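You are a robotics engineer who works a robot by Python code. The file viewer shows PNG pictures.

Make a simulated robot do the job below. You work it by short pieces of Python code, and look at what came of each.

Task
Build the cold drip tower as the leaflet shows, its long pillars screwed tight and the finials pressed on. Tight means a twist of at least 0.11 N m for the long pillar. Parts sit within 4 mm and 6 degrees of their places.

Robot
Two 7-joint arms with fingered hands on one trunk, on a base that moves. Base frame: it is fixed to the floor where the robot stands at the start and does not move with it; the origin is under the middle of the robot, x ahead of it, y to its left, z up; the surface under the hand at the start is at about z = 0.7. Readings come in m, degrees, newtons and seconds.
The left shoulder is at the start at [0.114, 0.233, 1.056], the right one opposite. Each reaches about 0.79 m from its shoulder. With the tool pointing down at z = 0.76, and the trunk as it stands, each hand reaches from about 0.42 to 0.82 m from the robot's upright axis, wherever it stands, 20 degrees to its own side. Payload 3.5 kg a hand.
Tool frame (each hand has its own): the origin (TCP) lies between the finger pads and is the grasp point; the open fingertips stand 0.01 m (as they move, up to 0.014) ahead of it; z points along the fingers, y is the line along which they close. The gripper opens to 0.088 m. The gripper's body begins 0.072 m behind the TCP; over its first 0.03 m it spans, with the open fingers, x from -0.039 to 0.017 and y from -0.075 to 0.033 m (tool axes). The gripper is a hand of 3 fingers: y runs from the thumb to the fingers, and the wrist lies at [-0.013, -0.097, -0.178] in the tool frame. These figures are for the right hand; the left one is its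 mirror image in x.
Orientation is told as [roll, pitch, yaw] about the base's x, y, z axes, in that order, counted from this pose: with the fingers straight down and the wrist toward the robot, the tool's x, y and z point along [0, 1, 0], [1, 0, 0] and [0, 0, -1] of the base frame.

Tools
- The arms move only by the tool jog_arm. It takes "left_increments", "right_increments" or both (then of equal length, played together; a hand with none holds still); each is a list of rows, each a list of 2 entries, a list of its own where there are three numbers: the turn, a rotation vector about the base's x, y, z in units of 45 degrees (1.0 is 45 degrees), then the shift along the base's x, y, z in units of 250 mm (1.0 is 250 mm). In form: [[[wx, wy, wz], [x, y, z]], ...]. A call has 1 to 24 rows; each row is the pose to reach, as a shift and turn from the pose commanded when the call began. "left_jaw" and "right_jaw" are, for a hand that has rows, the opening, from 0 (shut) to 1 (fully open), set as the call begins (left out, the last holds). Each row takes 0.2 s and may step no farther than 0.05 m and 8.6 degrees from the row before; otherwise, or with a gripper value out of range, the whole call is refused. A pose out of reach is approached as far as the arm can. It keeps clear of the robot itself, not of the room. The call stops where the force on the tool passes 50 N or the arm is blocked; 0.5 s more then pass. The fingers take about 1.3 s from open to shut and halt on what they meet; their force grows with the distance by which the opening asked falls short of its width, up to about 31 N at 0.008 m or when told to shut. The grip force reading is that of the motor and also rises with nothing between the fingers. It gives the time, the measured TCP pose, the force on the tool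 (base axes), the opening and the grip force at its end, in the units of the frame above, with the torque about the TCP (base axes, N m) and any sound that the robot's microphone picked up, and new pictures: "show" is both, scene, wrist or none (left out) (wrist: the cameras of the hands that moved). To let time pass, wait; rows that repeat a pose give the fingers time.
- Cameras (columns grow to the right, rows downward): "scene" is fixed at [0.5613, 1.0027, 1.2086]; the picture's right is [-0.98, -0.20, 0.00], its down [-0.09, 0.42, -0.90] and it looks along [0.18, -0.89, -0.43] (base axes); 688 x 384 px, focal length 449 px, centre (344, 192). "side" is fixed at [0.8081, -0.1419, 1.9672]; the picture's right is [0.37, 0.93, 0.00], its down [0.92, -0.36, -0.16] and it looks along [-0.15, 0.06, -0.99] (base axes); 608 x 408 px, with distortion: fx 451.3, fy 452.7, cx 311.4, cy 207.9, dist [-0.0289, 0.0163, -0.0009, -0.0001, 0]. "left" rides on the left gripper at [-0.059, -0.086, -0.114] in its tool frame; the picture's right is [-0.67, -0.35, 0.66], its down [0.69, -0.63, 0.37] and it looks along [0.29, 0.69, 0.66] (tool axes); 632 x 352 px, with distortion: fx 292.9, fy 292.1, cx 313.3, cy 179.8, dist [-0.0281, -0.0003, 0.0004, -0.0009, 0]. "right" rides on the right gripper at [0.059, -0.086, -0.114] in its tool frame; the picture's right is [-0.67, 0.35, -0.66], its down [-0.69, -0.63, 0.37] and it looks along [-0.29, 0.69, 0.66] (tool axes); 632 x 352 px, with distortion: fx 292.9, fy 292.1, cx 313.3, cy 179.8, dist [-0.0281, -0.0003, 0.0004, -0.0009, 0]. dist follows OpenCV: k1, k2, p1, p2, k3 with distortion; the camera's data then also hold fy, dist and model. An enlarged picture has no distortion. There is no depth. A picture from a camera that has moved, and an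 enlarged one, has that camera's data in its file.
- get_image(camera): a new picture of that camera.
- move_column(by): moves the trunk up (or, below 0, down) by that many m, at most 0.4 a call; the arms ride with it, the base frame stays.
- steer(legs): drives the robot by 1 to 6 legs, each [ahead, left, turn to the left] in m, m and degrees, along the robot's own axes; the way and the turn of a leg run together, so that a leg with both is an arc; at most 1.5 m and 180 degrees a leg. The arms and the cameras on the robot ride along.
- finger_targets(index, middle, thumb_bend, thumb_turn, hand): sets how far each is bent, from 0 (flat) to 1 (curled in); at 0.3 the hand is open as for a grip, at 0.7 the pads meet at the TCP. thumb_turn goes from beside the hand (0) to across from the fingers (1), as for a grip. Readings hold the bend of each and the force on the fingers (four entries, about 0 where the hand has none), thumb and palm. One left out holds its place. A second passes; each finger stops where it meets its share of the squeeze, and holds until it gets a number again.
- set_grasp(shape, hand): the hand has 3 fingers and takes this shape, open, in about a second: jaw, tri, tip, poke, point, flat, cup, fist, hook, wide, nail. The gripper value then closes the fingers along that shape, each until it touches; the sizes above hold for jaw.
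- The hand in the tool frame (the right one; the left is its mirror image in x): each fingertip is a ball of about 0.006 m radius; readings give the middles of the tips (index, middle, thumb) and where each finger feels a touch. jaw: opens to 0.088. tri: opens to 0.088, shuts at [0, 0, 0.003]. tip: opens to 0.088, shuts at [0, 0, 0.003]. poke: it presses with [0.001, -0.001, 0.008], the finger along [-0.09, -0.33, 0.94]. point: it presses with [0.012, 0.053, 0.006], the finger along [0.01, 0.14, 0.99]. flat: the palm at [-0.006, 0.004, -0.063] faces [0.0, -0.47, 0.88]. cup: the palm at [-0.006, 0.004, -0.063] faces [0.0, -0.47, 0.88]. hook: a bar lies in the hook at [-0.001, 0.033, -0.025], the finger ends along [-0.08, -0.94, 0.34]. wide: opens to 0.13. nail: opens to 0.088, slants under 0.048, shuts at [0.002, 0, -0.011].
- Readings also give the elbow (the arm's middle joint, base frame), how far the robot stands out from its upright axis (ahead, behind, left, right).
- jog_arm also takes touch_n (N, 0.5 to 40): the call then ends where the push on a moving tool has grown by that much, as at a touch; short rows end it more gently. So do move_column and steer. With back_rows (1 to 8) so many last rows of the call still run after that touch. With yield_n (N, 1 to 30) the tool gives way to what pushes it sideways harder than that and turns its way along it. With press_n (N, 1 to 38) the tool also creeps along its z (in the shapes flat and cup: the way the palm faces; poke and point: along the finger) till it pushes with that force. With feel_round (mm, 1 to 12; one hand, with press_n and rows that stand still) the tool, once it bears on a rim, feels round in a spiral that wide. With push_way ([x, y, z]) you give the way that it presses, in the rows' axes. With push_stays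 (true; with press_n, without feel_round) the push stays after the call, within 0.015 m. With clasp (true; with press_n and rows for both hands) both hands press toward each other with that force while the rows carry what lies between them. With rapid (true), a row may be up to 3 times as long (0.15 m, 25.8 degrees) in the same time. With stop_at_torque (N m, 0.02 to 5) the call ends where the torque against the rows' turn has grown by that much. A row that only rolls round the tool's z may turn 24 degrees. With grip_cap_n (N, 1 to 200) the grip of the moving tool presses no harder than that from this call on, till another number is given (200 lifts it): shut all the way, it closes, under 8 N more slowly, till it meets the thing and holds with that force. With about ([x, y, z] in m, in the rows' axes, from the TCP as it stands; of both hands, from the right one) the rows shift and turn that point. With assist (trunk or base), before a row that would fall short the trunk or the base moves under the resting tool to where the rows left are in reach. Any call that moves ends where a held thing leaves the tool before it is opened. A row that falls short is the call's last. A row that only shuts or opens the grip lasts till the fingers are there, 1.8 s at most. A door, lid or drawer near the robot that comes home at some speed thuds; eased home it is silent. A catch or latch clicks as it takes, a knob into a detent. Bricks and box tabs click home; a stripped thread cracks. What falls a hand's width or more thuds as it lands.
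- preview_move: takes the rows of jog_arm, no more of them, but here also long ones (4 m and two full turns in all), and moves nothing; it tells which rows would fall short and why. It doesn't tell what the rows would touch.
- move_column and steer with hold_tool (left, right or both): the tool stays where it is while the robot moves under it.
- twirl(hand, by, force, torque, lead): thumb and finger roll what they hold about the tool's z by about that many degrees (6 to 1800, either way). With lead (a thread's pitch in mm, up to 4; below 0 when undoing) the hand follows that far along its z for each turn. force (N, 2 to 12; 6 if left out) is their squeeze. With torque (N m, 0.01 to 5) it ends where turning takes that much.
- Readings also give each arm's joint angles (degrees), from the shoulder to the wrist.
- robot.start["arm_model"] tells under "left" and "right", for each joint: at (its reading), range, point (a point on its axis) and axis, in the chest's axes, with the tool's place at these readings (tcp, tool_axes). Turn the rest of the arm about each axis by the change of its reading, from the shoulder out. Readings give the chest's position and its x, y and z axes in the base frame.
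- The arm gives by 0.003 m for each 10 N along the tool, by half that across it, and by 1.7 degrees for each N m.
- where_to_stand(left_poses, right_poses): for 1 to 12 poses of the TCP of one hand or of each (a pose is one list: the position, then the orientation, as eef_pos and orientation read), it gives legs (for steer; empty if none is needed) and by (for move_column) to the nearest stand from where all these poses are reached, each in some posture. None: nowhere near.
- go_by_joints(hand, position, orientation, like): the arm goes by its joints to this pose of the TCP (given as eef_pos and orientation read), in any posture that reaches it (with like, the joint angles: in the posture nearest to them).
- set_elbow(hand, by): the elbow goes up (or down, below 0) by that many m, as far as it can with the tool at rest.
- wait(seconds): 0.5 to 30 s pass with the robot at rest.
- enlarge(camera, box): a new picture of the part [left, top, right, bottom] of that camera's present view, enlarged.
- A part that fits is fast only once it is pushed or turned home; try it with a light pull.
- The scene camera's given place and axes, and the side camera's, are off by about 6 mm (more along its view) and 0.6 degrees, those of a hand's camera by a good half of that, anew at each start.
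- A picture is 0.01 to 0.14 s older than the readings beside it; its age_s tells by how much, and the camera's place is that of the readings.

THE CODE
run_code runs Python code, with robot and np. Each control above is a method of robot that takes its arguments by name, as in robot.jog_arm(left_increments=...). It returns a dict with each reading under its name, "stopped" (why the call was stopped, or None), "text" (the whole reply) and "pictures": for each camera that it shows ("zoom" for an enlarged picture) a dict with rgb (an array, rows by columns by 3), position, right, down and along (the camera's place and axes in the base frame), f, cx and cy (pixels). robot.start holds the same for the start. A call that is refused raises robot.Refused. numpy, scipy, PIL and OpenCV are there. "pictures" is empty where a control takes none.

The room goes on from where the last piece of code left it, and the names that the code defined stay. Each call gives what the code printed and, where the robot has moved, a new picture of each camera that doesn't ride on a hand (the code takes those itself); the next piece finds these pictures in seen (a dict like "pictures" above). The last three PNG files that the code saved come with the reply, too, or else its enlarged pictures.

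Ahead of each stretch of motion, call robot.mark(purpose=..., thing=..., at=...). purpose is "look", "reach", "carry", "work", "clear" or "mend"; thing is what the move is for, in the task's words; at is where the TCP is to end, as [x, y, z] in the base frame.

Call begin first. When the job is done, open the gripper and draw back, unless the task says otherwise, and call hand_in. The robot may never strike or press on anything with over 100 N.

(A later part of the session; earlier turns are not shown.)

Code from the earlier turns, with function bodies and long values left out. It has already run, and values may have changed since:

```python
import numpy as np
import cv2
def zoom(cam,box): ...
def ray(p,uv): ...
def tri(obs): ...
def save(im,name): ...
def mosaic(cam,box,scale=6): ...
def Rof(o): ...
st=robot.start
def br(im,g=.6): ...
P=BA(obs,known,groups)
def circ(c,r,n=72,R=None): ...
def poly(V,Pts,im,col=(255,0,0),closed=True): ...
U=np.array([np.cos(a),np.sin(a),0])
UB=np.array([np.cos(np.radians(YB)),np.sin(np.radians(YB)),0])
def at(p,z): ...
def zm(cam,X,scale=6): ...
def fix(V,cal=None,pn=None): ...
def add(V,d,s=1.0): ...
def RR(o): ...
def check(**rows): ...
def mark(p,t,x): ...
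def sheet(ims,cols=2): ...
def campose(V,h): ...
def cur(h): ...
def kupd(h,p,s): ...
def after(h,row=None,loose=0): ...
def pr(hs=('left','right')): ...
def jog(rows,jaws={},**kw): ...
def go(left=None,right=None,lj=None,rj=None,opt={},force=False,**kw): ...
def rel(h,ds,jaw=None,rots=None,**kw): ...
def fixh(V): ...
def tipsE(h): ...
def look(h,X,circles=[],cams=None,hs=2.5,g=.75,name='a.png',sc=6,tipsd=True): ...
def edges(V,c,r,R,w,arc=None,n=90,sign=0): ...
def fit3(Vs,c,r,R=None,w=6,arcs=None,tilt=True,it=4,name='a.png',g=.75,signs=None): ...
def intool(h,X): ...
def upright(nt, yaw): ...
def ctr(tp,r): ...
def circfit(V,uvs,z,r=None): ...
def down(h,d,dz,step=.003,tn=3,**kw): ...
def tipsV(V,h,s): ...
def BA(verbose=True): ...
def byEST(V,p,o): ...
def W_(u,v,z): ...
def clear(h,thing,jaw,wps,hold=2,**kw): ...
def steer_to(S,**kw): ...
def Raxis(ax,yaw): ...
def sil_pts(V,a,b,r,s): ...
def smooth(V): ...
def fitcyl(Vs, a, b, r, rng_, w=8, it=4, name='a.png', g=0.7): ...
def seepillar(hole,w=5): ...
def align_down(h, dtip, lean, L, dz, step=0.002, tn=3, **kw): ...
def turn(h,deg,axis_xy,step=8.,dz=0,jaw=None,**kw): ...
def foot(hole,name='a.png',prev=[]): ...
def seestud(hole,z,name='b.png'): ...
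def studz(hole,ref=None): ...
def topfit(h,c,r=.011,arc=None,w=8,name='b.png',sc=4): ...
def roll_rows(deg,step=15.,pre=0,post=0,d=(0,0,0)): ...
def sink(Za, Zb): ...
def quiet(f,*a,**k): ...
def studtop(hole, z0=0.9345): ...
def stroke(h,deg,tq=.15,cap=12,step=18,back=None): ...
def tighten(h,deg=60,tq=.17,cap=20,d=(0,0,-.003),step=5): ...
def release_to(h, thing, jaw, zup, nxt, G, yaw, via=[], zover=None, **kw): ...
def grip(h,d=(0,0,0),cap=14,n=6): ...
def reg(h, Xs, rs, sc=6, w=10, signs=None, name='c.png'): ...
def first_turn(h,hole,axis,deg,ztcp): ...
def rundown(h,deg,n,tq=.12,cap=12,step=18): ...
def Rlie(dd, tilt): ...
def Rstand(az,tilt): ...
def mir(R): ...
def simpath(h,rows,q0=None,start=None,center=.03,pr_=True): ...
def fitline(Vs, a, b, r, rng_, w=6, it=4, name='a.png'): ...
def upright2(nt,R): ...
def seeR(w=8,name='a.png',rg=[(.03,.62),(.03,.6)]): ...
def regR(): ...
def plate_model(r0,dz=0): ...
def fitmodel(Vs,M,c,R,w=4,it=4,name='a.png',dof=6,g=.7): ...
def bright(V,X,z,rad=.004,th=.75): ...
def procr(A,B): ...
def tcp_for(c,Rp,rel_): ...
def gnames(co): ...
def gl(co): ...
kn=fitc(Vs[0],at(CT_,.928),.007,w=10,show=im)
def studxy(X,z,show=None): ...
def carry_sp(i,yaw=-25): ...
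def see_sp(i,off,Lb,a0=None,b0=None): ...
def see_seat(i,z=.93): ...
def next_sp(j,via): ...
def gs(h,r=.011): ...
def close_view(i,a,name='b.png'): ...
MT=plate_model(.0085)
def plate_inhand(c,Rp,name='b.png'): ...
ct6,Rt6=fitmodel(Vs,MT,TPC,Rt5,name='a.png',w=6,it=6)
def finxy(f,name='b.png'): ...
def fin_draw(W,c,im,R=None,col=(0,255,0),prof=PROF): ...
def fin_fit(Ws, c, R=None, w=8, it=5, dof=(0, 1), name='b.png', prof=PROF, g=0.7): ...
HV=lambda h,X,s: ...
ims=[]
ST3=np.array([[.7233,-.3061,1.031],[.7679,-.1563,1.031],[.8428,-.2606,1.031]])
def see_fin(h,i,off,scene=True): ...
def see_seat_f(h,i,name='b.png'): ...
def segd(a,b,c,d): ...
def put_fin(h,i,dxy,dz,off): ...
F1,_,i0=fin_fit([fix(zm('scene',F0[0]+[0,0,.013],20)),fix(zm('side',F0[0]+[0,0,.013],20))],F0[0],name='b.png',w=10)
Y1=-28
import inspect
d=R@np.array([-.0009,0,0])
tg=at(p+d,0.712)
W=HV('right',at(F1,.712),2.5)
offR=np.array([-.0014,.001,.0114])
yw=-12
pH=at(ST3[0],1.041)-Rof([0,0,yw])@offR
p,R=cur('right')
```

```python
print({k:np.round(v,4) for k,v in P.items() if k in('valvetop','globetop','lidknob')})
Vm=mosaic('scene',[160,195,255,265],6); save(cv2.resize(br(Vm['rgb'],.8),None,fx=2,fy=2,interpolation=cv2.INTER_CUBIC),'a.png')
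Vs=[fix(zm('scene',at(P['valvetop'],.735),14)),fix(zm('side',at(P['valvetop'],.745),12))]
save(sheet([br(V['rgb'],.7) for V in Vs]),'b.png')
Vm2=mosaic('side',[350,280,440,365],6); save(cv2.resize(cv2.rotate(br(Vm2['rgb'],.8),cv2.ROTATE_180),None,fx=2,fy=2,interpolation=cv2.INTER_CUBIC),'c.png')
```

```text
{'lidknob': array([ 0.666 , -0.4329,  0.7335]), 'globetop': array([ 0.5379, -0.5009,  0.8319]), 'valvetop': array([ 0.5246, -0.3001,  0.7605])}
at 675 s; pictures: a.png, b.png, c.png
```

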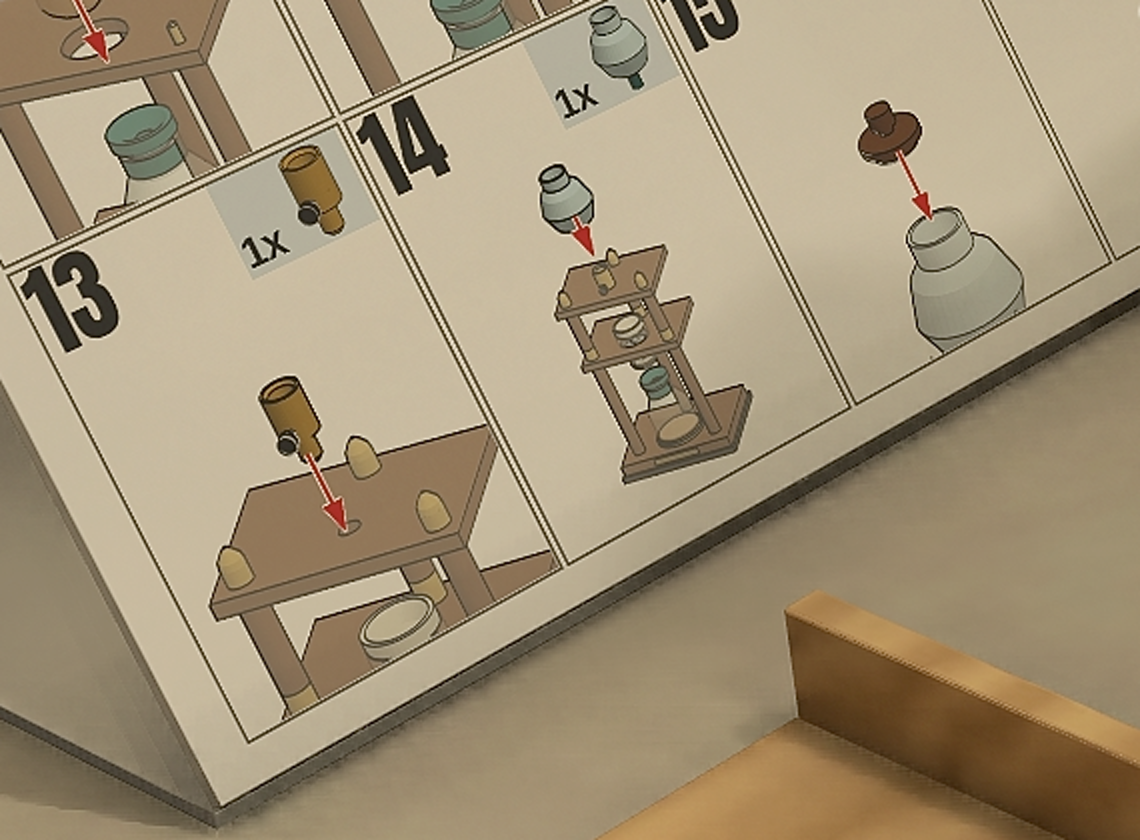

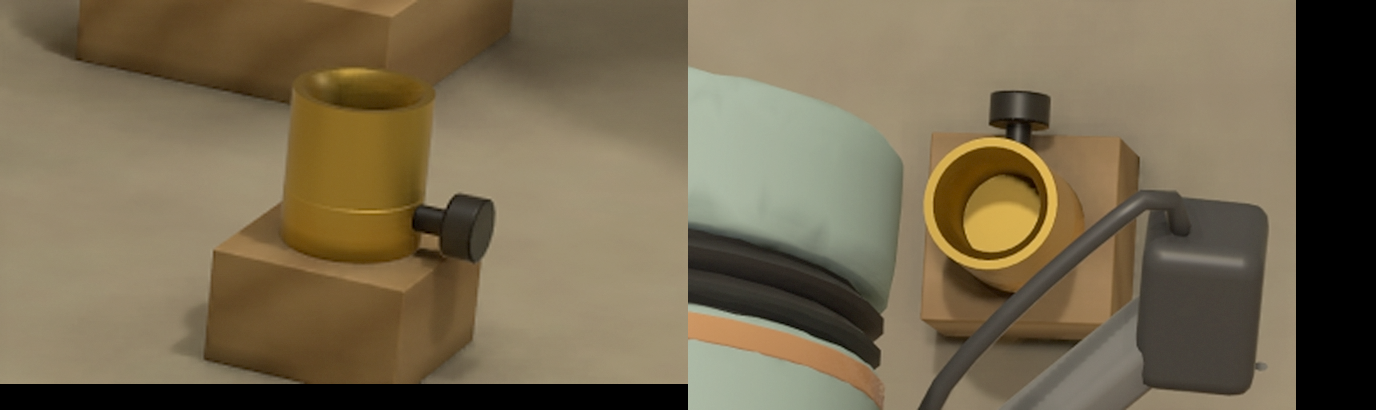

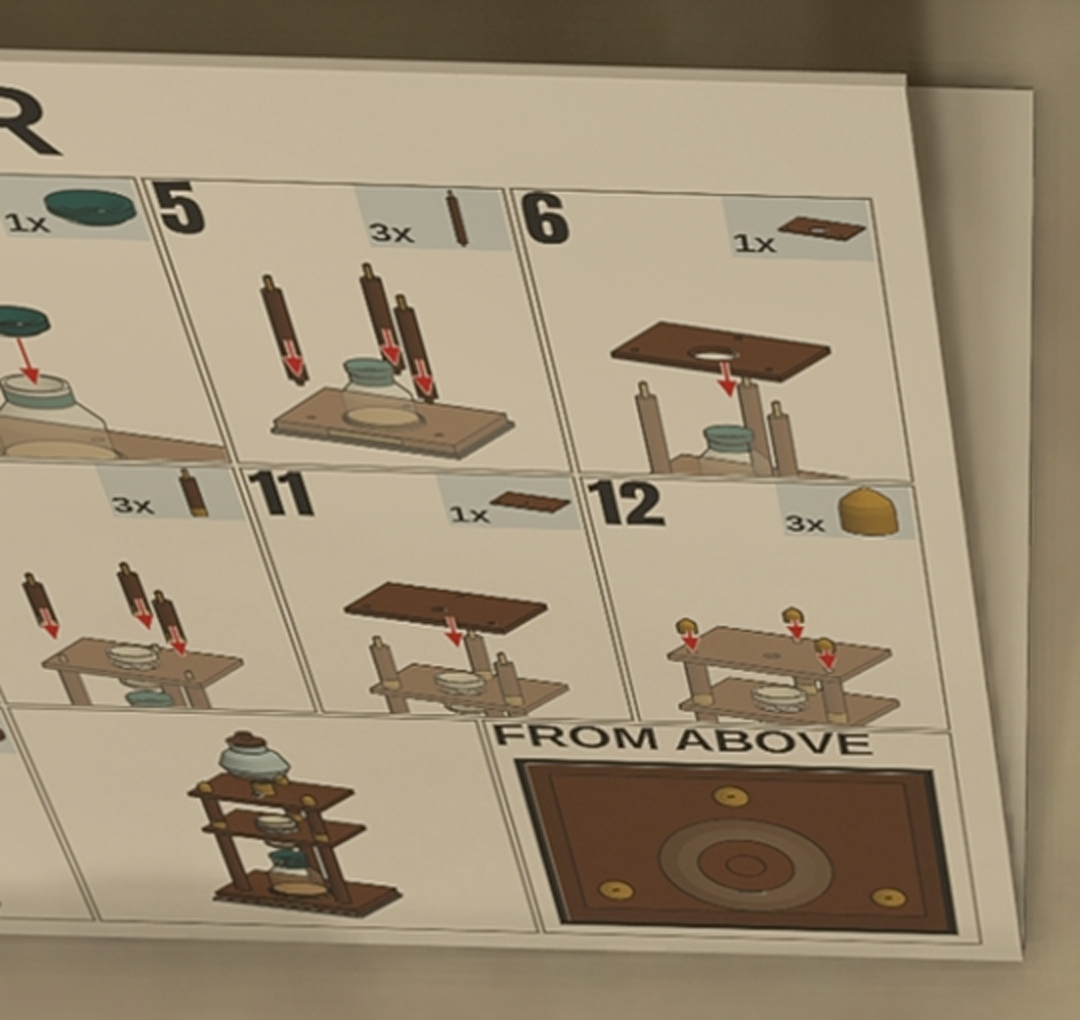

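```python
cv_,Rv_=fit3(Vs,P['valvetop'],.0145,w=8,tilt=False,name='a.png')
# knob
def ray2(V,u): return ray(V,np.array(u,float))
Vsd=Vs[1]; Vsc=Vs[0]
kn=tri([Vsc,Vsd],[[468,228],[1020-688,108]]); print('knob ctr',kn)
kn=kn[0] if isinstance(kn,tuple) else kn
d=kn-cv_; print('dir',np.degrees(np.arctan2(-d[1],-d[0])),np.hypot(d[0],d[1]))
ims=[br(V['rgb'],.7) for V in Vs]
for V,im in zip(Vs,ims):
    for z in (.726,.735,cv_[2]): poly(V,circ(at(cv_,z),.0145),im,(0,255,0))
    a=-U; Rk=np.stack([np.cross([0,0,1],a),[0,0,1],a],1)
    for s in (.0225,.0295): poly(V,circ(at(cv_,.7345)+a*s,.0065,R=Rk),im,(255,0,0))
save(sheet(ims),'b.png')
```

```text
circle [ 0.5244 -0.2988  0.7602] normal [0. 0. 1.] res 1.19
Traceback (most recent call last):
  File "code206", line 5, in <module>
    kn=tri([Vsc,Vsd],[[468,228],[1020-688,108]]); print('knob ctr',kn)
TypeError: tri() takes 1 positional argument but 2 were given
at 675 s; pictures: a.png
```

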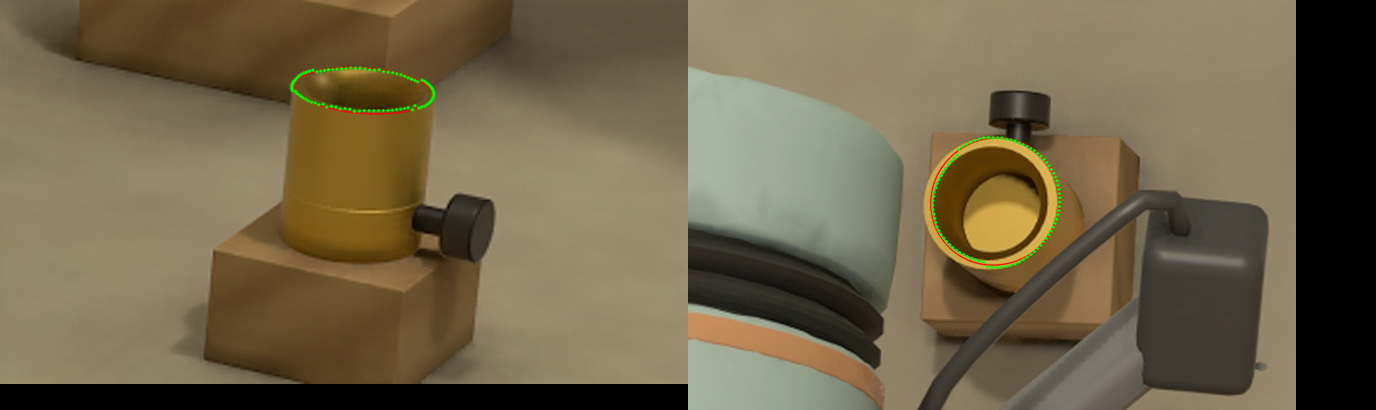

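```python
cv_,Rv_=fit3(Vs,P['valvetop'],.0148,w=3,tilt=False,name='a.png')
kn=tri([(Vsc,[468,228]),(Vsd,[1020-688,108])]); print('knob ctr',kn)
kn=kn[0] if isinstance(kn,tuple) else kn
d=kn-cv_; print('dir',np.degrees(np.arctan2(-d[1],-d[0])),np.hypot(d[0],d[1]))
def valve_draw(V,top,a,im,col=(0,255,0)):
    for z in (-.0345,-.0245,0): poly(V,circ(top+[0,0,z],.0148),im,col)
    Rk=np.stack([np.cross([0,0,1],a),[0,0,1],a],1)
    for s in (.0225,.029): poly(V,circ(top+[0,0,-.026]+a*s,.0067,R=Rk),im,(255,0,0))
    return im
save(sheet([valve_draw(V,cv_,-U,br(V['rgb'],.7)) for V in Vs]),'b.png')
```

```text
circle [ 0.5243 -0.3     0.7601] normal [0. 0. 1.] res 0.79
knob ctr (array([ 0.50005011, -0.28953645,  0.73421613]), [3.975442993459646e-05, 3.975442993465558e-05])
dir -23.302501682568174 0.026421291067082898
at 675 s; pictures: a.png, b.png
```

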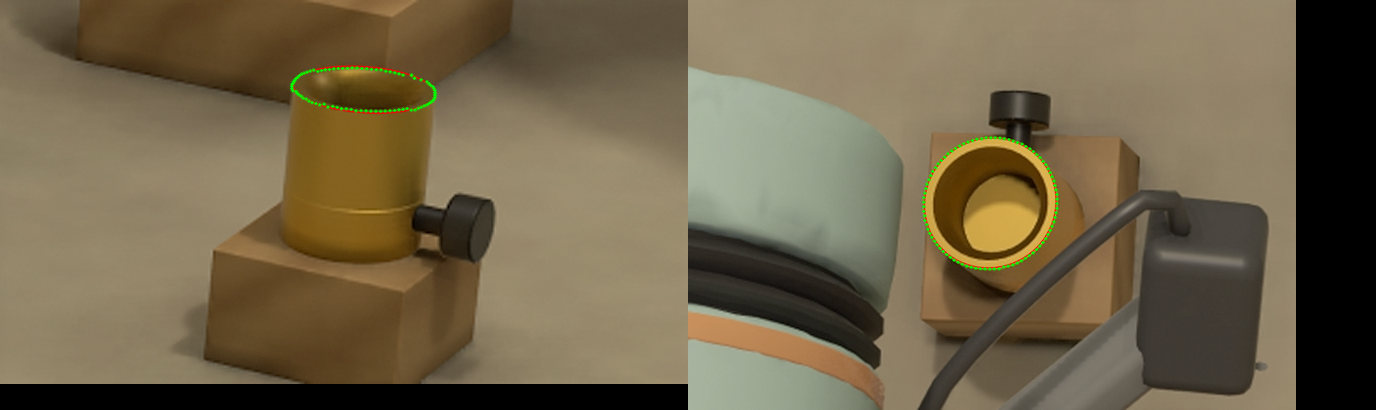

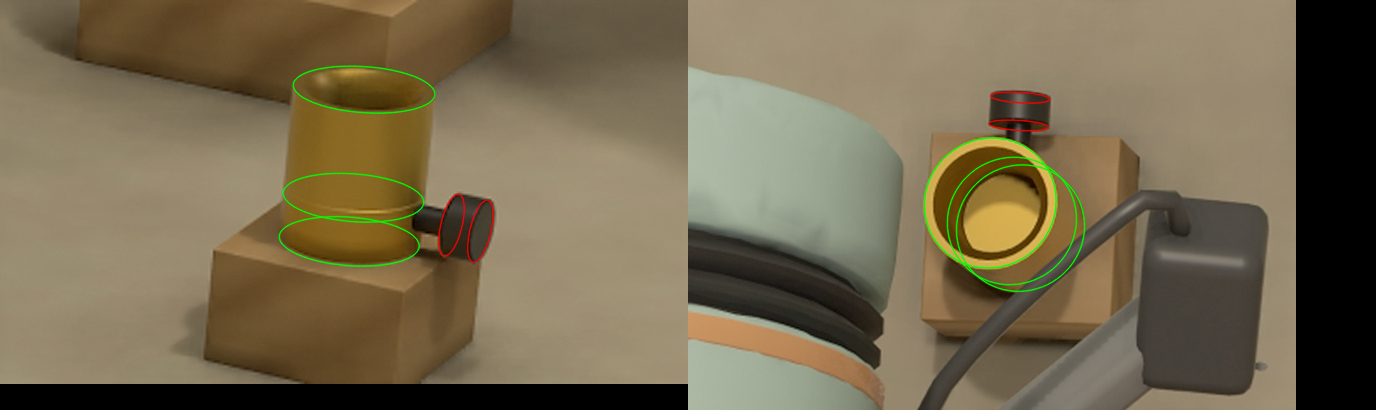

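```python
VT=np.array([0.5243,-0.3000,0.7603]); YV=15
p,R=cur('right'); mark('clear','finial',at(p,1.07))
rel('right',[[0,0,.003],[0,0,.006],[0,0,.008],[0,0,.016],[0,0,.03],[0,0,.045]],jaw=.42)
p,R=cur('right')
tg=at(VT,.785)-Rof([0,0,YV])@np.array([-.001,0,0]); mark('reach','valve',tg)
go(right=[([.63,-.303,1.075],-5,.05),(at(tg,.90),YV,.06),(tg,YV)],rj=.55)
c=topfit('right',VT,.0148,w=7,sc=3)
Vq=fix(zm('scene',at(ST3[0],1.034),16)); im=br(Vq['rgb'],.7); fin_draw(Vq,at(ST3[0],1.0209),im); save(im,'a.png')
```

```text
t 676.2 stopped: None {}
  right [0.7246, -0.3029, 1.0678] [0.5, 0.2, -12.0] F [0.1, 0.0, -0.5] M [0.0, 0.0, 0.0] open 0.0377 grip 0.0 [0.0, 0.0, 0.0, 0.1, 0.1, 0.1] q [115, 56, -68, 88, 109, -95, 76]
  EST right [ 0.7244 -0.3032  1.0681] [  0.39   0.26 -12.04] innov [ 0.6 -0.3 -7.3] sd [0.7 0.7 1.1]
rows 14 t 680.0 stopped: None {}
  right [0.5228, -0.2982, 0.7857] [0.0, -0.4, 14.7] F [-0.3, 0.5, 0.4] M [0.0, 0.01, -0.01] open 0.0466 grip 0.0 [0.0, 0.0, 0.0, 0.0, 0.0, 0.0] q [63, 82, -65, 136, 63, -55, 59]
  EST right [ 0.5235 -0.2986  0.7852] [-1.000e-02 -3.800e-01  1.469e+01] innov [-1.   0.8  0.4] sd [0.8 0.8 0.9]
seen-expected [ 1.3 -0.2  0. ] in tool [-2.1  1.5 24.9] res 0.53
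at 680 s; pictures: scene, side, b.png, a.png
```

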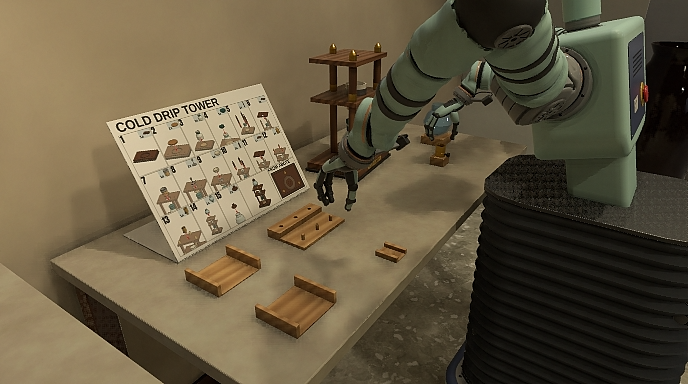

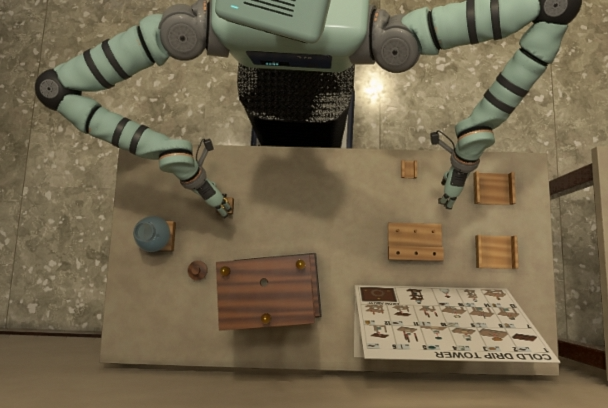

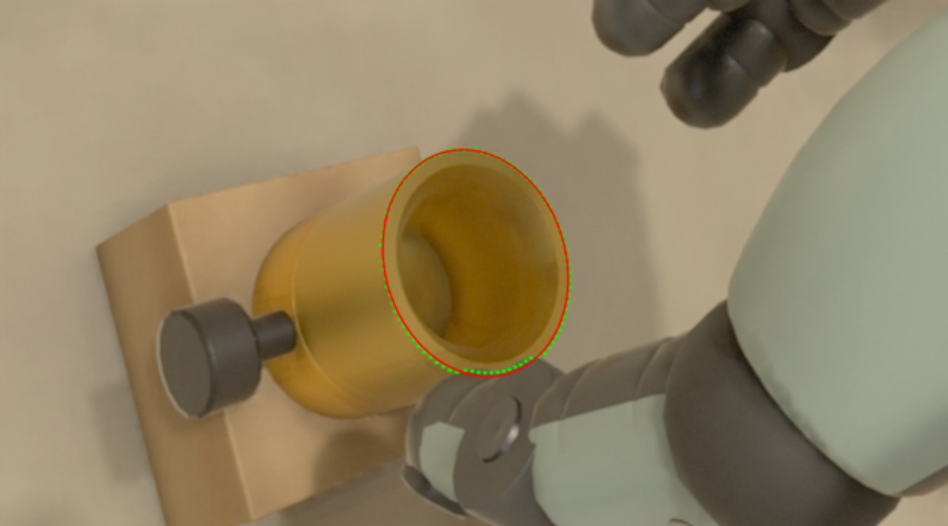

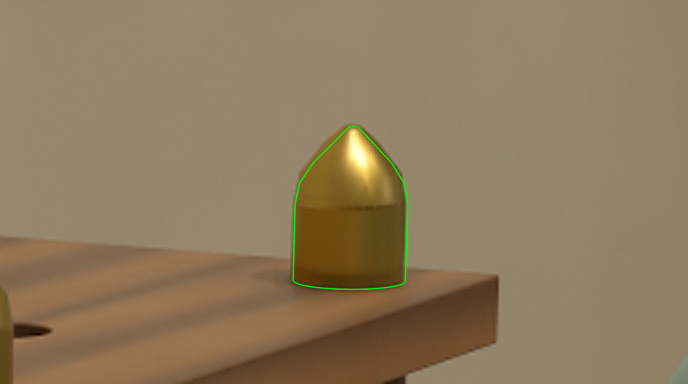

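```python
p,R=cur('right'); d=R@np.array([-.0010,.0007,0]); d[2]=0
tg=at(p+d,0.7515); mark('reach','valve',tg)
go(right=[(tg,YV)],opt={'v':.009},touch_n=4)
rel('right',[[0,0,0]]*7,jaw=.215,grip_cap_n=10); gs('right',.0148)
W=HV('right',at(VT,.75),2.5); Ws=fix(zm('scene',at(VT,.745),12))
save(sheet([valve_draw(W,VT,-U,br(W['rgb'],.7)),valve_draw(Ws,VT,-U,br(Ws['rgb'],.7))]),'b.png'); print(intool('right',VT)*1e3)
```

```text
rows 5 t 681.9 stopped: None {}
  right [0.5235, -0.2982, 0.7514] [0.2, 0.2, 15.2] F [0.2, 0.0, -0.2] M [0.04, -0.02, 0.01] open 0.0466 grip 0.0 [0.0, 0.0, 0.0, 0.1, 0.0, 0.1] q [60, 79, -68, 133, 57, -52, 58]
  EST right [ 0.5242 -0.2991  0.7514] [ 0.18  0.25 15.19] innov [-0.8  0.7 -0.2] sd [0.7 0.7 0.7]
t 684.0 stopped: None {'left_mean force': [-0.04, -0.07, -0.09], 'right_mean force': [0.12, 0.13, -0.09], 'right_touch': [[0.0044, 0.0152, 0.0029], [-0.0078, 0.0142, 0.0026], [-0.0003, -0.0139, 0.0024]]}
  right [0.5237, -0.2983, 0.7515] [0.2, 0.2, 15.2] F [-0.2, 0.2, 0.2] M [0.02, 0.03, 0.0] open 0.025 grip 10.5 [6.3, 1.9, 0.0, 0.0, 7.9, 0.0] q [60, 79, -68, 133, 57, -52, 58]
  EST right [ 0.5241 -0.2991  0.7514] [ 0.16  0.23 15.18] innov [-0.3  0.3 -0. ] sd [0.6 0.6 0.6]
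   684.0 [[0.0053, 0.0192, 0.0026], [-0.0092, 0.0176, 0.002], [0.0, -0.0187, 0.002]] [6.3, 1.9, 0.0, 0.0, 7.9, 0.0] [0.59, 0.59, 0.59, 1.0] 0.025 10.5 [ 0.   0.6 19.3]
[-0.94522503 -0.06901255 -8.8953362 ]
at 684 s; pictures: scene, side, b.png
```

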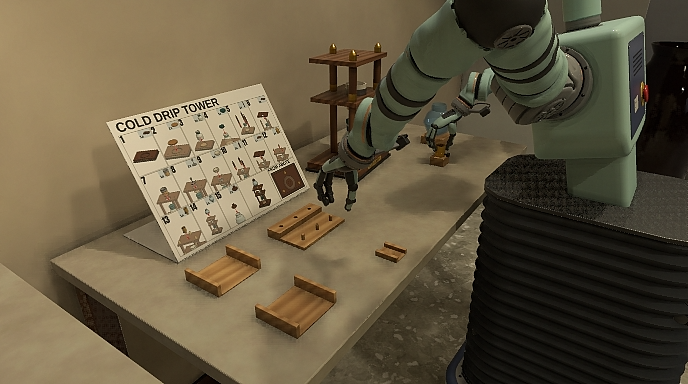

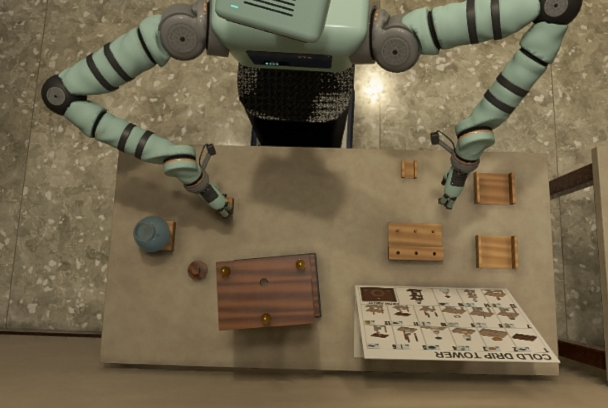

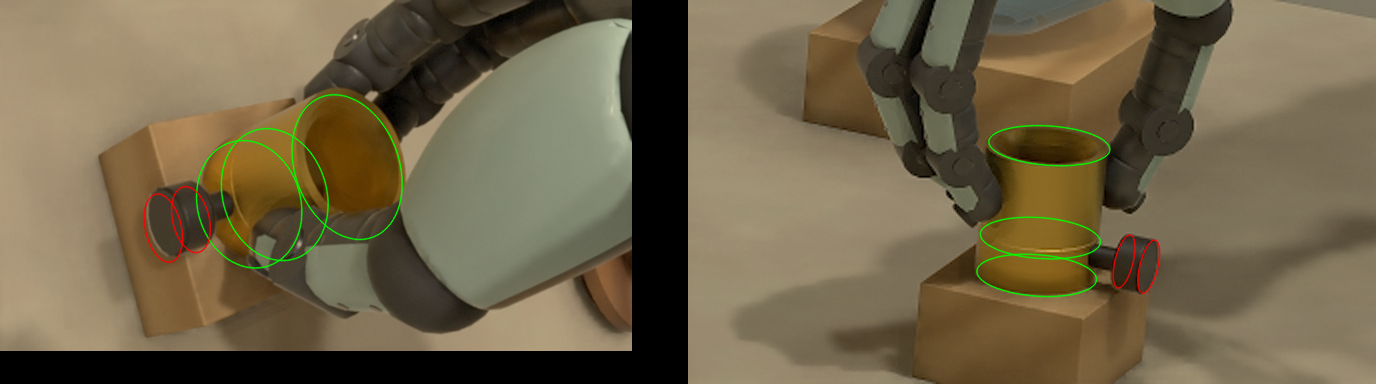

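```python
p,R=cur('right'); offV=R.T@(VT-p); aV=R.T@(-U); print(offV)
YV2=YV+6.3
hov=at(ct6,1.0209+.0335+.034)-Rof([0,0,YV2])@offV; print(hov)
mark('carry','valve',hov)
rel('right',[[0,0,z] for z in (.003,.008,.015,.023,.032,.042)]); gs('right',.0148)
assert st['right_opening']>.022
p,R=cur('right'); mid=ct6-.14*UB
go(right=[(at(p,.88),YV,.06),(at(mid,1.10),YV2,.05),(at(hov,1.097),YV2,.015),(hov,YV2)]); gs('right',.0148)
p,R=cur('right'); vt=p+R@offV
W=HV('right',at(ct6,1.05),2.2); Ws=fix(zm('scene',at(ct6,1.055),10))
ims=[valve_draw(V,vt,R@aV,br(V['rgb'],.7)) for V in (W,Ws)]
for V,im in zip((W,Ws),ims): poly(V,circ(ct6,.00865),im,(0,255,255))
save(sheet(ims),'b.png')
```

```text
[-9.45225029e-04 -6.90125544e-05 -8.89533620e-03]
[ 0.77340572 -0.23943873  1.07950466]
t 685.6 stopped: None {'right_touch': [[0.0033, 0.0152, 0.0033], [-0.0084, 0.0143, 0.0018], [0.0007, -0.0143, 0.0019]]}
  right [0.5248, -0.2996, 0.7946] [0.1, 0.2, 15.2] F [-0.4, 0.6, -0.5] M [0.0, 0.0, 0.03] open 0.0249 grip 10.6 [6.2, 1.9, 0.1, 0.0, 7.9, 0.0] q [66, 83, -66, 136, 66, -54, 58]
  EST right [ 0.5241 -0.2992  0.7934] [ 0.07  0.26 15.14] innov [-0.1 -0.7  0.1] sd [0.6 0.6 0.6]
   685.6 [[0.0053, 0.0192, 0.0026], [-0.0102, 0.0181, 0.0019], [0.0, -0.0187, 0.002]] [6.2, 1.9, 0.1, 0.0, 7.9, 0.0] [0.59, 0.59, 0.59, 1.0] 0.0249 10.6 [-1.2  0.8 19.5]
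rows 16 t 689.8 stopped: None {'right_touch': [[0.0047, 0.0138, 0.0029], [-0.0073, 0.014, 0.0018], [0.0, -0.0146, 0.0023]]}
  right [0.7738, -0.2414, 1.0791] [-0.1, -0.1, 21.5] F [-0.4, 0.6, -1.4] M [0.02, 0.06, 0.0] open 0.0252 grip 10.1 [6.1, 1.9, 0.0, 0.1, 7.6, 0.0] q [114, 42, -60, 68, 118, -89, 33]
  EST right [ 0.7736 -0.2406  1.0791] [-0.11 -0.09 21.48] innov [ 0.4 -2.3 -0.7] sd [0.8 0.8 0.8]
   689.8 [[0.0057, 0.0183, 0.0033], [-0.0102, 0.0181, 0.0019], [0.0, -0.0187, 0.002]] [6.1, 1.9, 0.0, 0.1, 7.6, 0.0] [0.59, 0.6, 0.59, 1.0] 0.0252 10.1 [-2.   0.6 19.4]
at 690 s; pictures: scene, side, b.png
```

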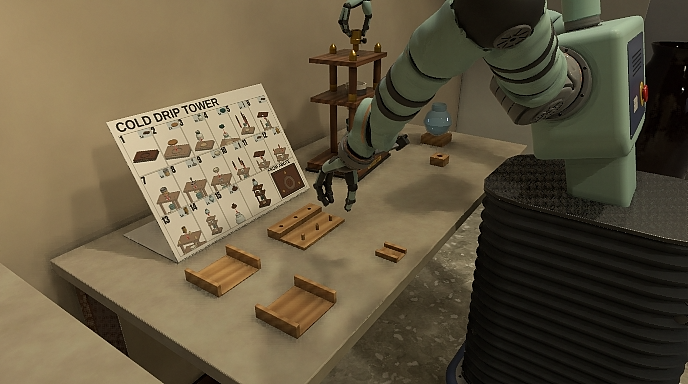

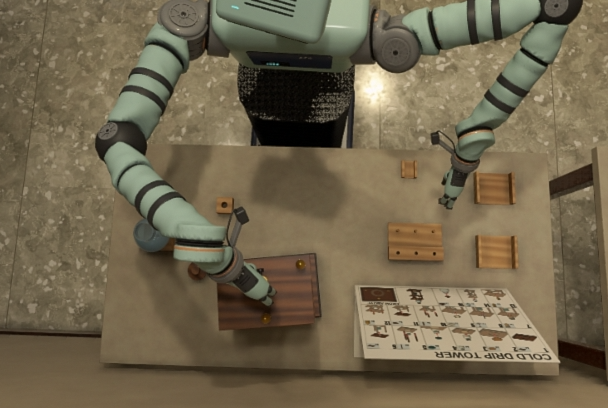

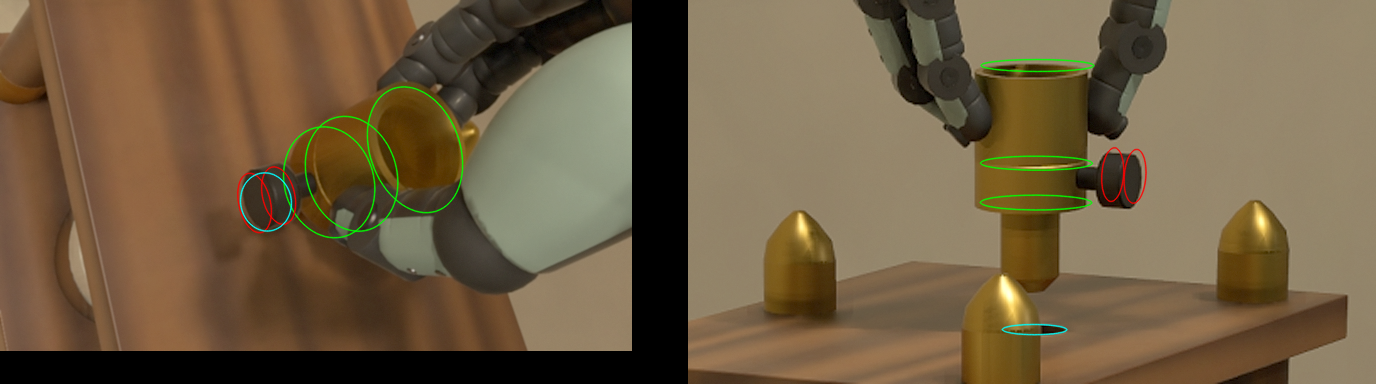

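```python
Wp=HV('right',at(ct6,1.025),1.1); cp,Rp=fitmodel([Wp],MT,ct6,Rt6,w=7,it=6,name='c.png'); dz=cp-ct6; print('plate seen-known',(dz*1e3).round(1))
c=topfit('right',vt,.0148,w=7,sc=3); print('valve-hole (hand cam)',((c-cp)*1e3).round(1))
```

```text
pose [ 0.7711 -0.2384  1.0228] rpy [ -0.63  -0.8  -17.15] res 0.25
plate seen-known [-2.6  2.   1.9]
seen-expected [1.6 1.  0. ] in tool [-0.6  1.8 -8.9] res 0.56
valve-hole (hand cam) [ 4.4 -2.1 65.2]
at 690 s; pictures: c.png, b.png
```

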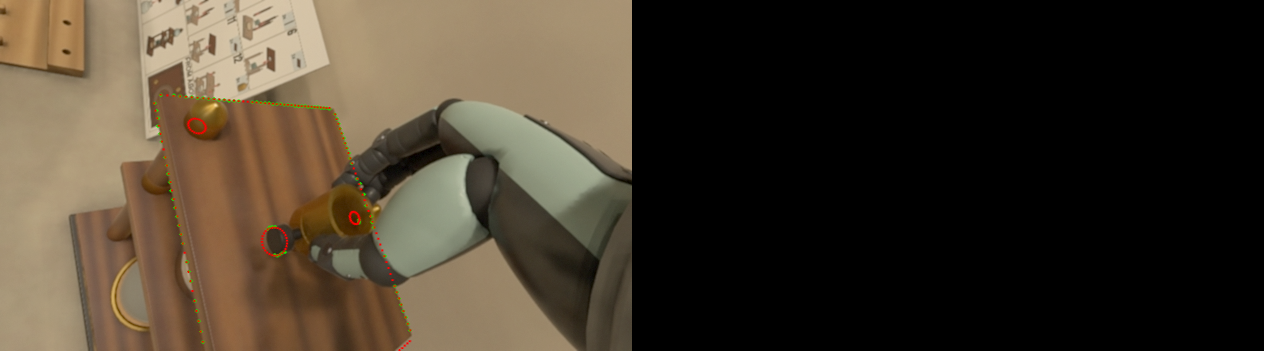

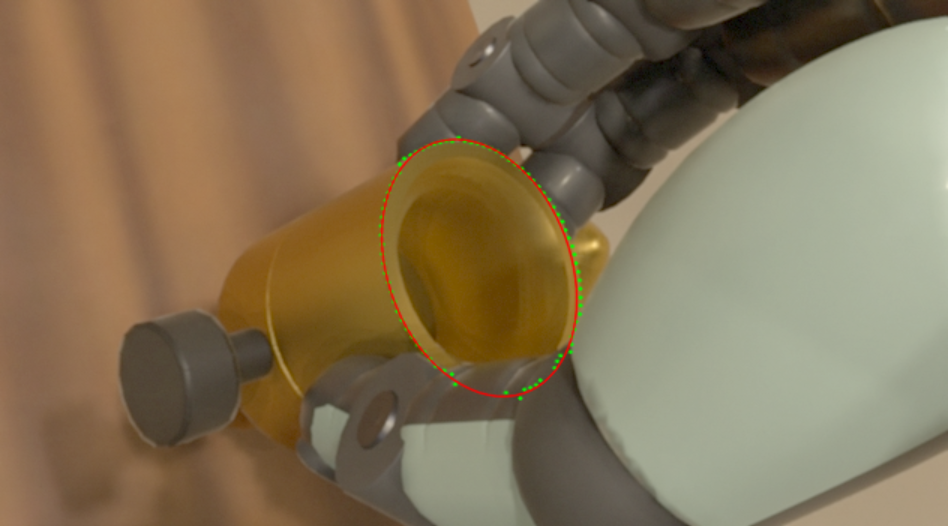

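```python
p,R=cur('right'); mark('carry','valve',p+[-.0011,.0004,-.033])
down('right',(-.0011,.0004),.035,step=.003,tn=3); gs('right',.0148)
p,R=cur('right'); vt=p+R@offV; print(vt)
W=HV('right',at(ct6,1.04),2.2); Ws=fix(zm('scene',at(ct6,1.04),14))
VT2=at(ct6,1.0209+.0345)
ims=[valve_draw(V,VT2,-UB,br(V['rgb'],.7)) for V in (W,Ws)]
save(sheet(ims),'b.png')
```

```text
t 693.1 stopped: stopped in row 12 (right hand): the force on the tool changed by as much as was asked; the commanded pose now lies on the row's line, as far along as the tool got {'right_touch': [[0.0042, 0.0155, 0.0032], [-0.0081, 0.0145, 0.0016], [-0.0001, -0.0142, 0.0023]], 'stopped in row 12 (right hand)': "the force on the tool changed by as much as was asked; the commanded pose now lies on the row's line, as far along as the tool got"}
  right [0.773, -0.2388, 1.0465] [-0.1, -0.1, 21.5] F [0.7, -0.5, 2.3] M [0.01, -0.01, 0.0] open 0.0258 grip 10.1 [6.5, 2.4, 0.0, 0.0, 7.9, 0.1] q [110, 43, -60, 72, 115, -85, 34]
  EST right [ 0.773  -0.2401  1.0464] [-0.15 -0.12 21.4 ] innov [0.9 0.1 2.2] sd [0.8 0.8 1.1]
   693.1 [[0.0056, 0.0173, 0.0031], [-0.0102, 0.0181, 0.0019], [0.0, -0.0187, 0.002]] [6.5, 2.4, 0.0, 0.0, 7.9, 0.1] [0.6, 0.6, 0.58, 1.0] 0.0258 10.1 [-3.2  0.2 19.2]
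[ 0.77326874 -0.24102699  1.05525254]
at 693 s; pictures: scene, side, b.png
```

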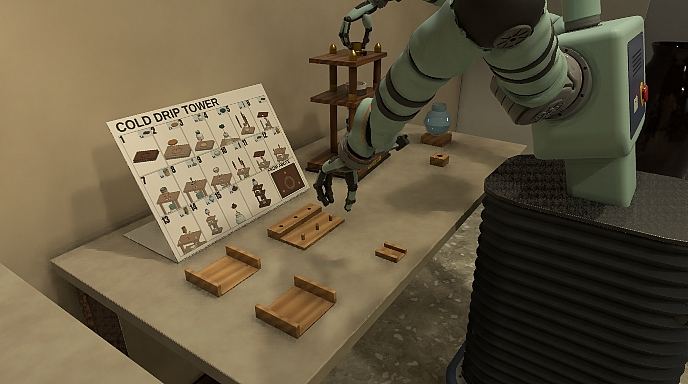

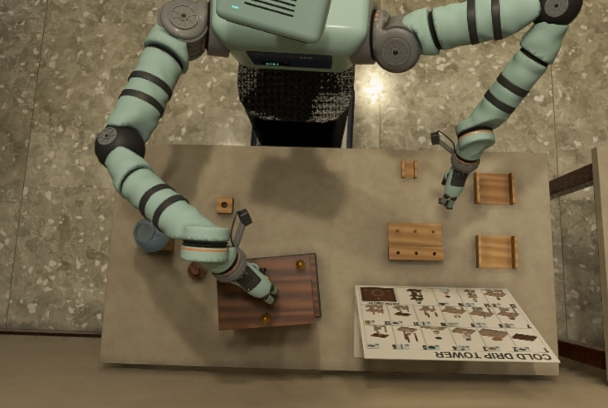

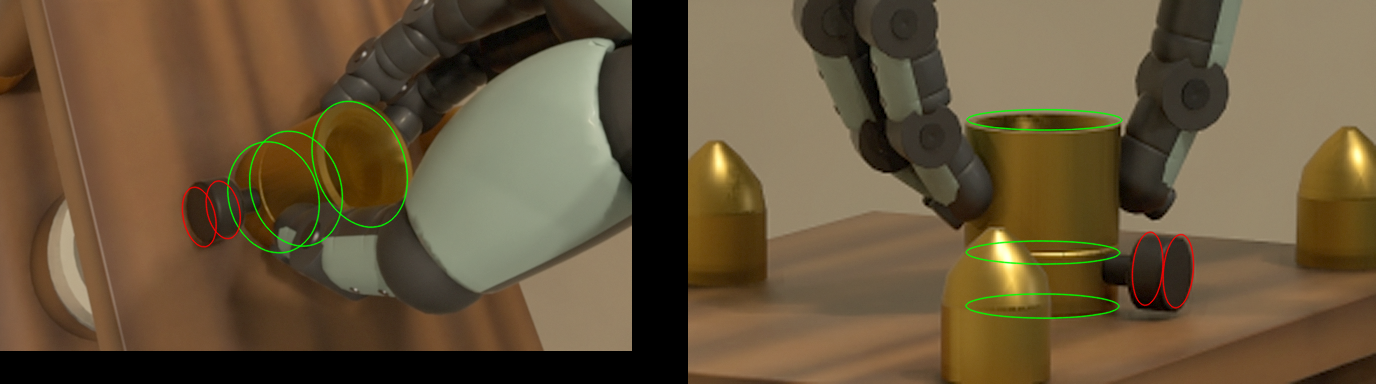

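```python
G=P['globetop']
Va=fix(zm('scene',at(G,.785),7)); Vb=fix(zm('side',at(G,.79),6))
Vl=mosaic('scene',[200,195,235,225],6)
save(sheet([br(Va['rgb'],.7),br(Vb['rgb'],.7)]),'a.png')
save(cv2.resize(br(fix(zoom('scene',[198,198,230,216]))['rgb'],.8),None,fx=1.5,fy=1.5,interpolation=cv2.INTER_CUBIC),'b.png')
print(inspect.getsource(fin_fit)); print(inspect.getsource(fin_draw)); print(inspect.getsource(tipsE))
```

```text
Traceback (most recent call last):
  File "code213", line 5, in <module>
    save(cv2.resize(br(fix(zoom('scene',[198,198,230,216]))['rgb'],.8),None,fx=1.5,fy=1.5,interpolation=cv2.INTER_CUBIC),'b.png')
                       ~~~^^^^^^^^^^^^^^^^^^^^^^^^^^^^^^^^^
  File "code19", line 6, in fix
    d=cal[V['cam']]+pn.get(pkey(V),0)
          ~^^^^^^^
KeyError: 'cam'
at 693 s; pictures: a.png
```

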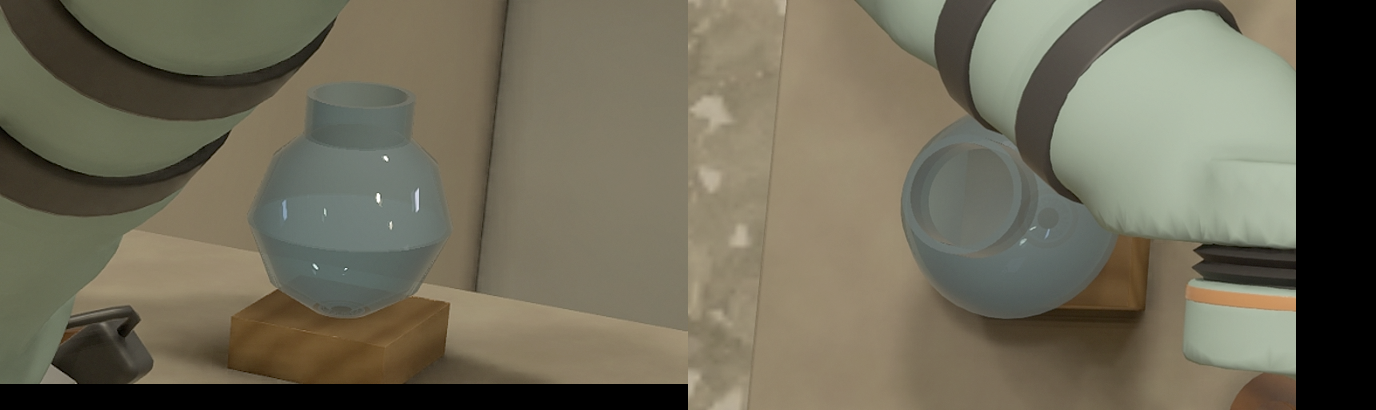

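```python
Va=fix(zm('scene',at(G,.812),14)); Vb=fix(zm('side',at(G,.83),10))
cg,Rg=fit3([Va,Vb],G,.025,w=6,tilt=False,name='a.png')
GP=[(0,.025),(-.021,.025),(-.034,.039),(-.064,.048),(-.091,.036),(-.103,.016)]
def globe_draw(V,top,im,R=np.eye(3),col=(0,255,0)):
    for z,r in GP: poly(V,circ(top+R[:,2]*z,r,R=R),im,col)
    return im
Vc=fix(zm('scene',at(G,.775),7))
save(sheet([globe_draw(Vc,cg,br(Vc['rgb'],.7)),br(zoom('scene',[198,198,230,216])['rgb'],.8)]),'b.png')
```

```text
circle [ 0.5375 -0.5011  0.8327] normal [0. 0. 1.] res 0.95
at 693 s; pictures: a.png, b.png
```

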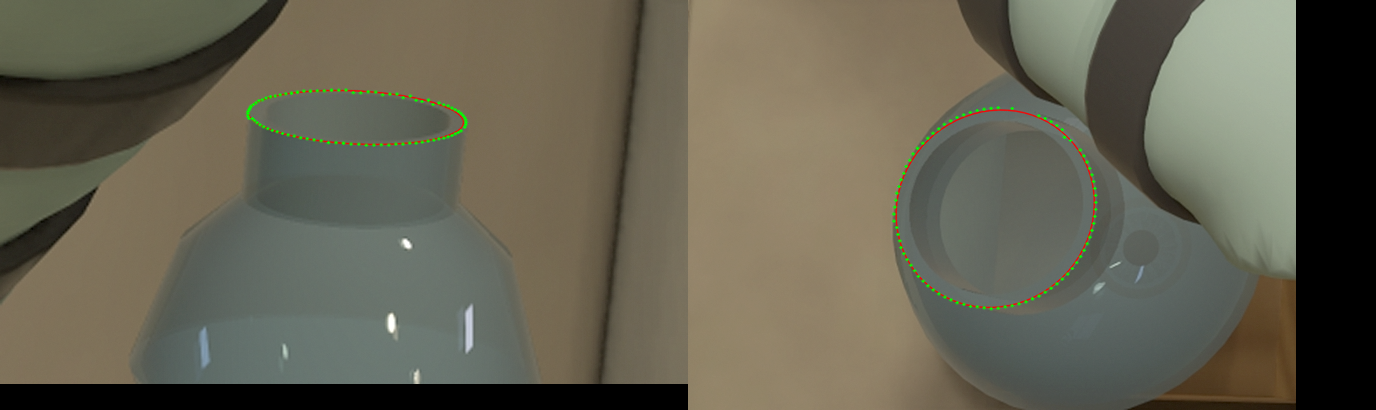

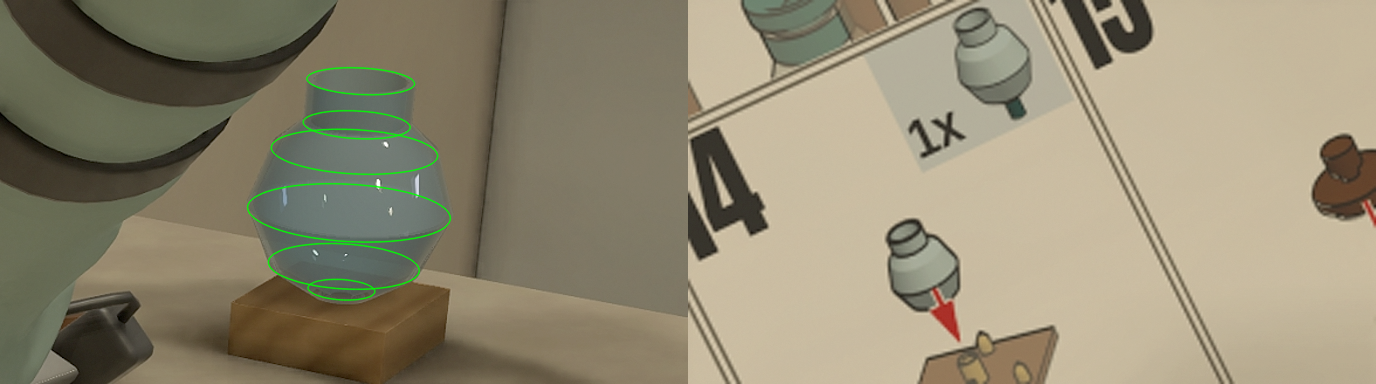

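```python
GT=np.array([0.5375,-0.5011,0.8325]); YG=-10
p,R=cur('right'); mark('clear','valve',at(p,1.08))
rel('right',[[0,0,0],[0,0,.0005],[0,0,.002],[0,0,.008],[0,0,.02],[0,0,.034]],jaw=.52)
tg=at(GT,.856)-Rof([0,0,YG])@np.array([-.001,0,0]); mark('reach','globe',tg)
go(right=[([.65,-.37,1.085],5,.06),(at(tg,.97),YG,.06),(tg,YG)],rj=.8)
c=topfit('right',GT,.0252,w=7,sc=2.2)
Ws=fix(zm('scene',at(ct6,1.04),14)); Wd=fix(zm('side',at(ct6,1.04),10))
vt2,_=fit3([Ws,Wd],VT2,.0148,w=4,tilt=False,name=None)
save(sheet([valve_draw(V,vt2,-UB,br(V['rgb'],.7)) for V in (Ws,Wd)]),'a.png')
```

```text
t 695.8 stopped: None {}
  right [0.7736, -0.2409, 1.0804] [0.0, -0.1, 21.5] F [0.0, 0.1, -0.2] M [-0.02, -0.03, -0.05] open 0.0446 grip 0.1 [0.1, 0.0, 0.0, 0.1, 0.1, 0.0] q [113, 42, -60, 68, 118, -89, 33]
  EST right [ 0.7731 -0.2404  1.0803] [-0.09 -0.04 21.49] innov [ 0.1 -0.7 -0.1] sd [0.7 0.7 0.8]
rows 16 t 700.0 stopped: None {}
  right [0.5373, -0.4987, 0.8559] [0.1, -0.3, -9.9] F [-0.4, -0.4, 0.4] M [-0.01, 0.0, -0.02] open 0.0664 grip 0.1 [0.0, 0.0, 0.0, 0.0, 0.0, 0.0] q [69, 98, -65, 114, 89, -46, 41]
  EST right [ 0.5373 -0.4994  0.8558] [ 0.03 -0.24 -9.94] innov [-0.7  1.3 -0.3] sd [0.8 0.8 0.8]
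seen-expected [ 1.6 -0.5  0. ] in tool [-1.9  2.1 23.3] res 0.96
circle [ 0.774  -0.2407  1.0547] normal [0. 0. 1.] res 0.74
at 700 s; pictures: scene, side, b.png, a.png
```

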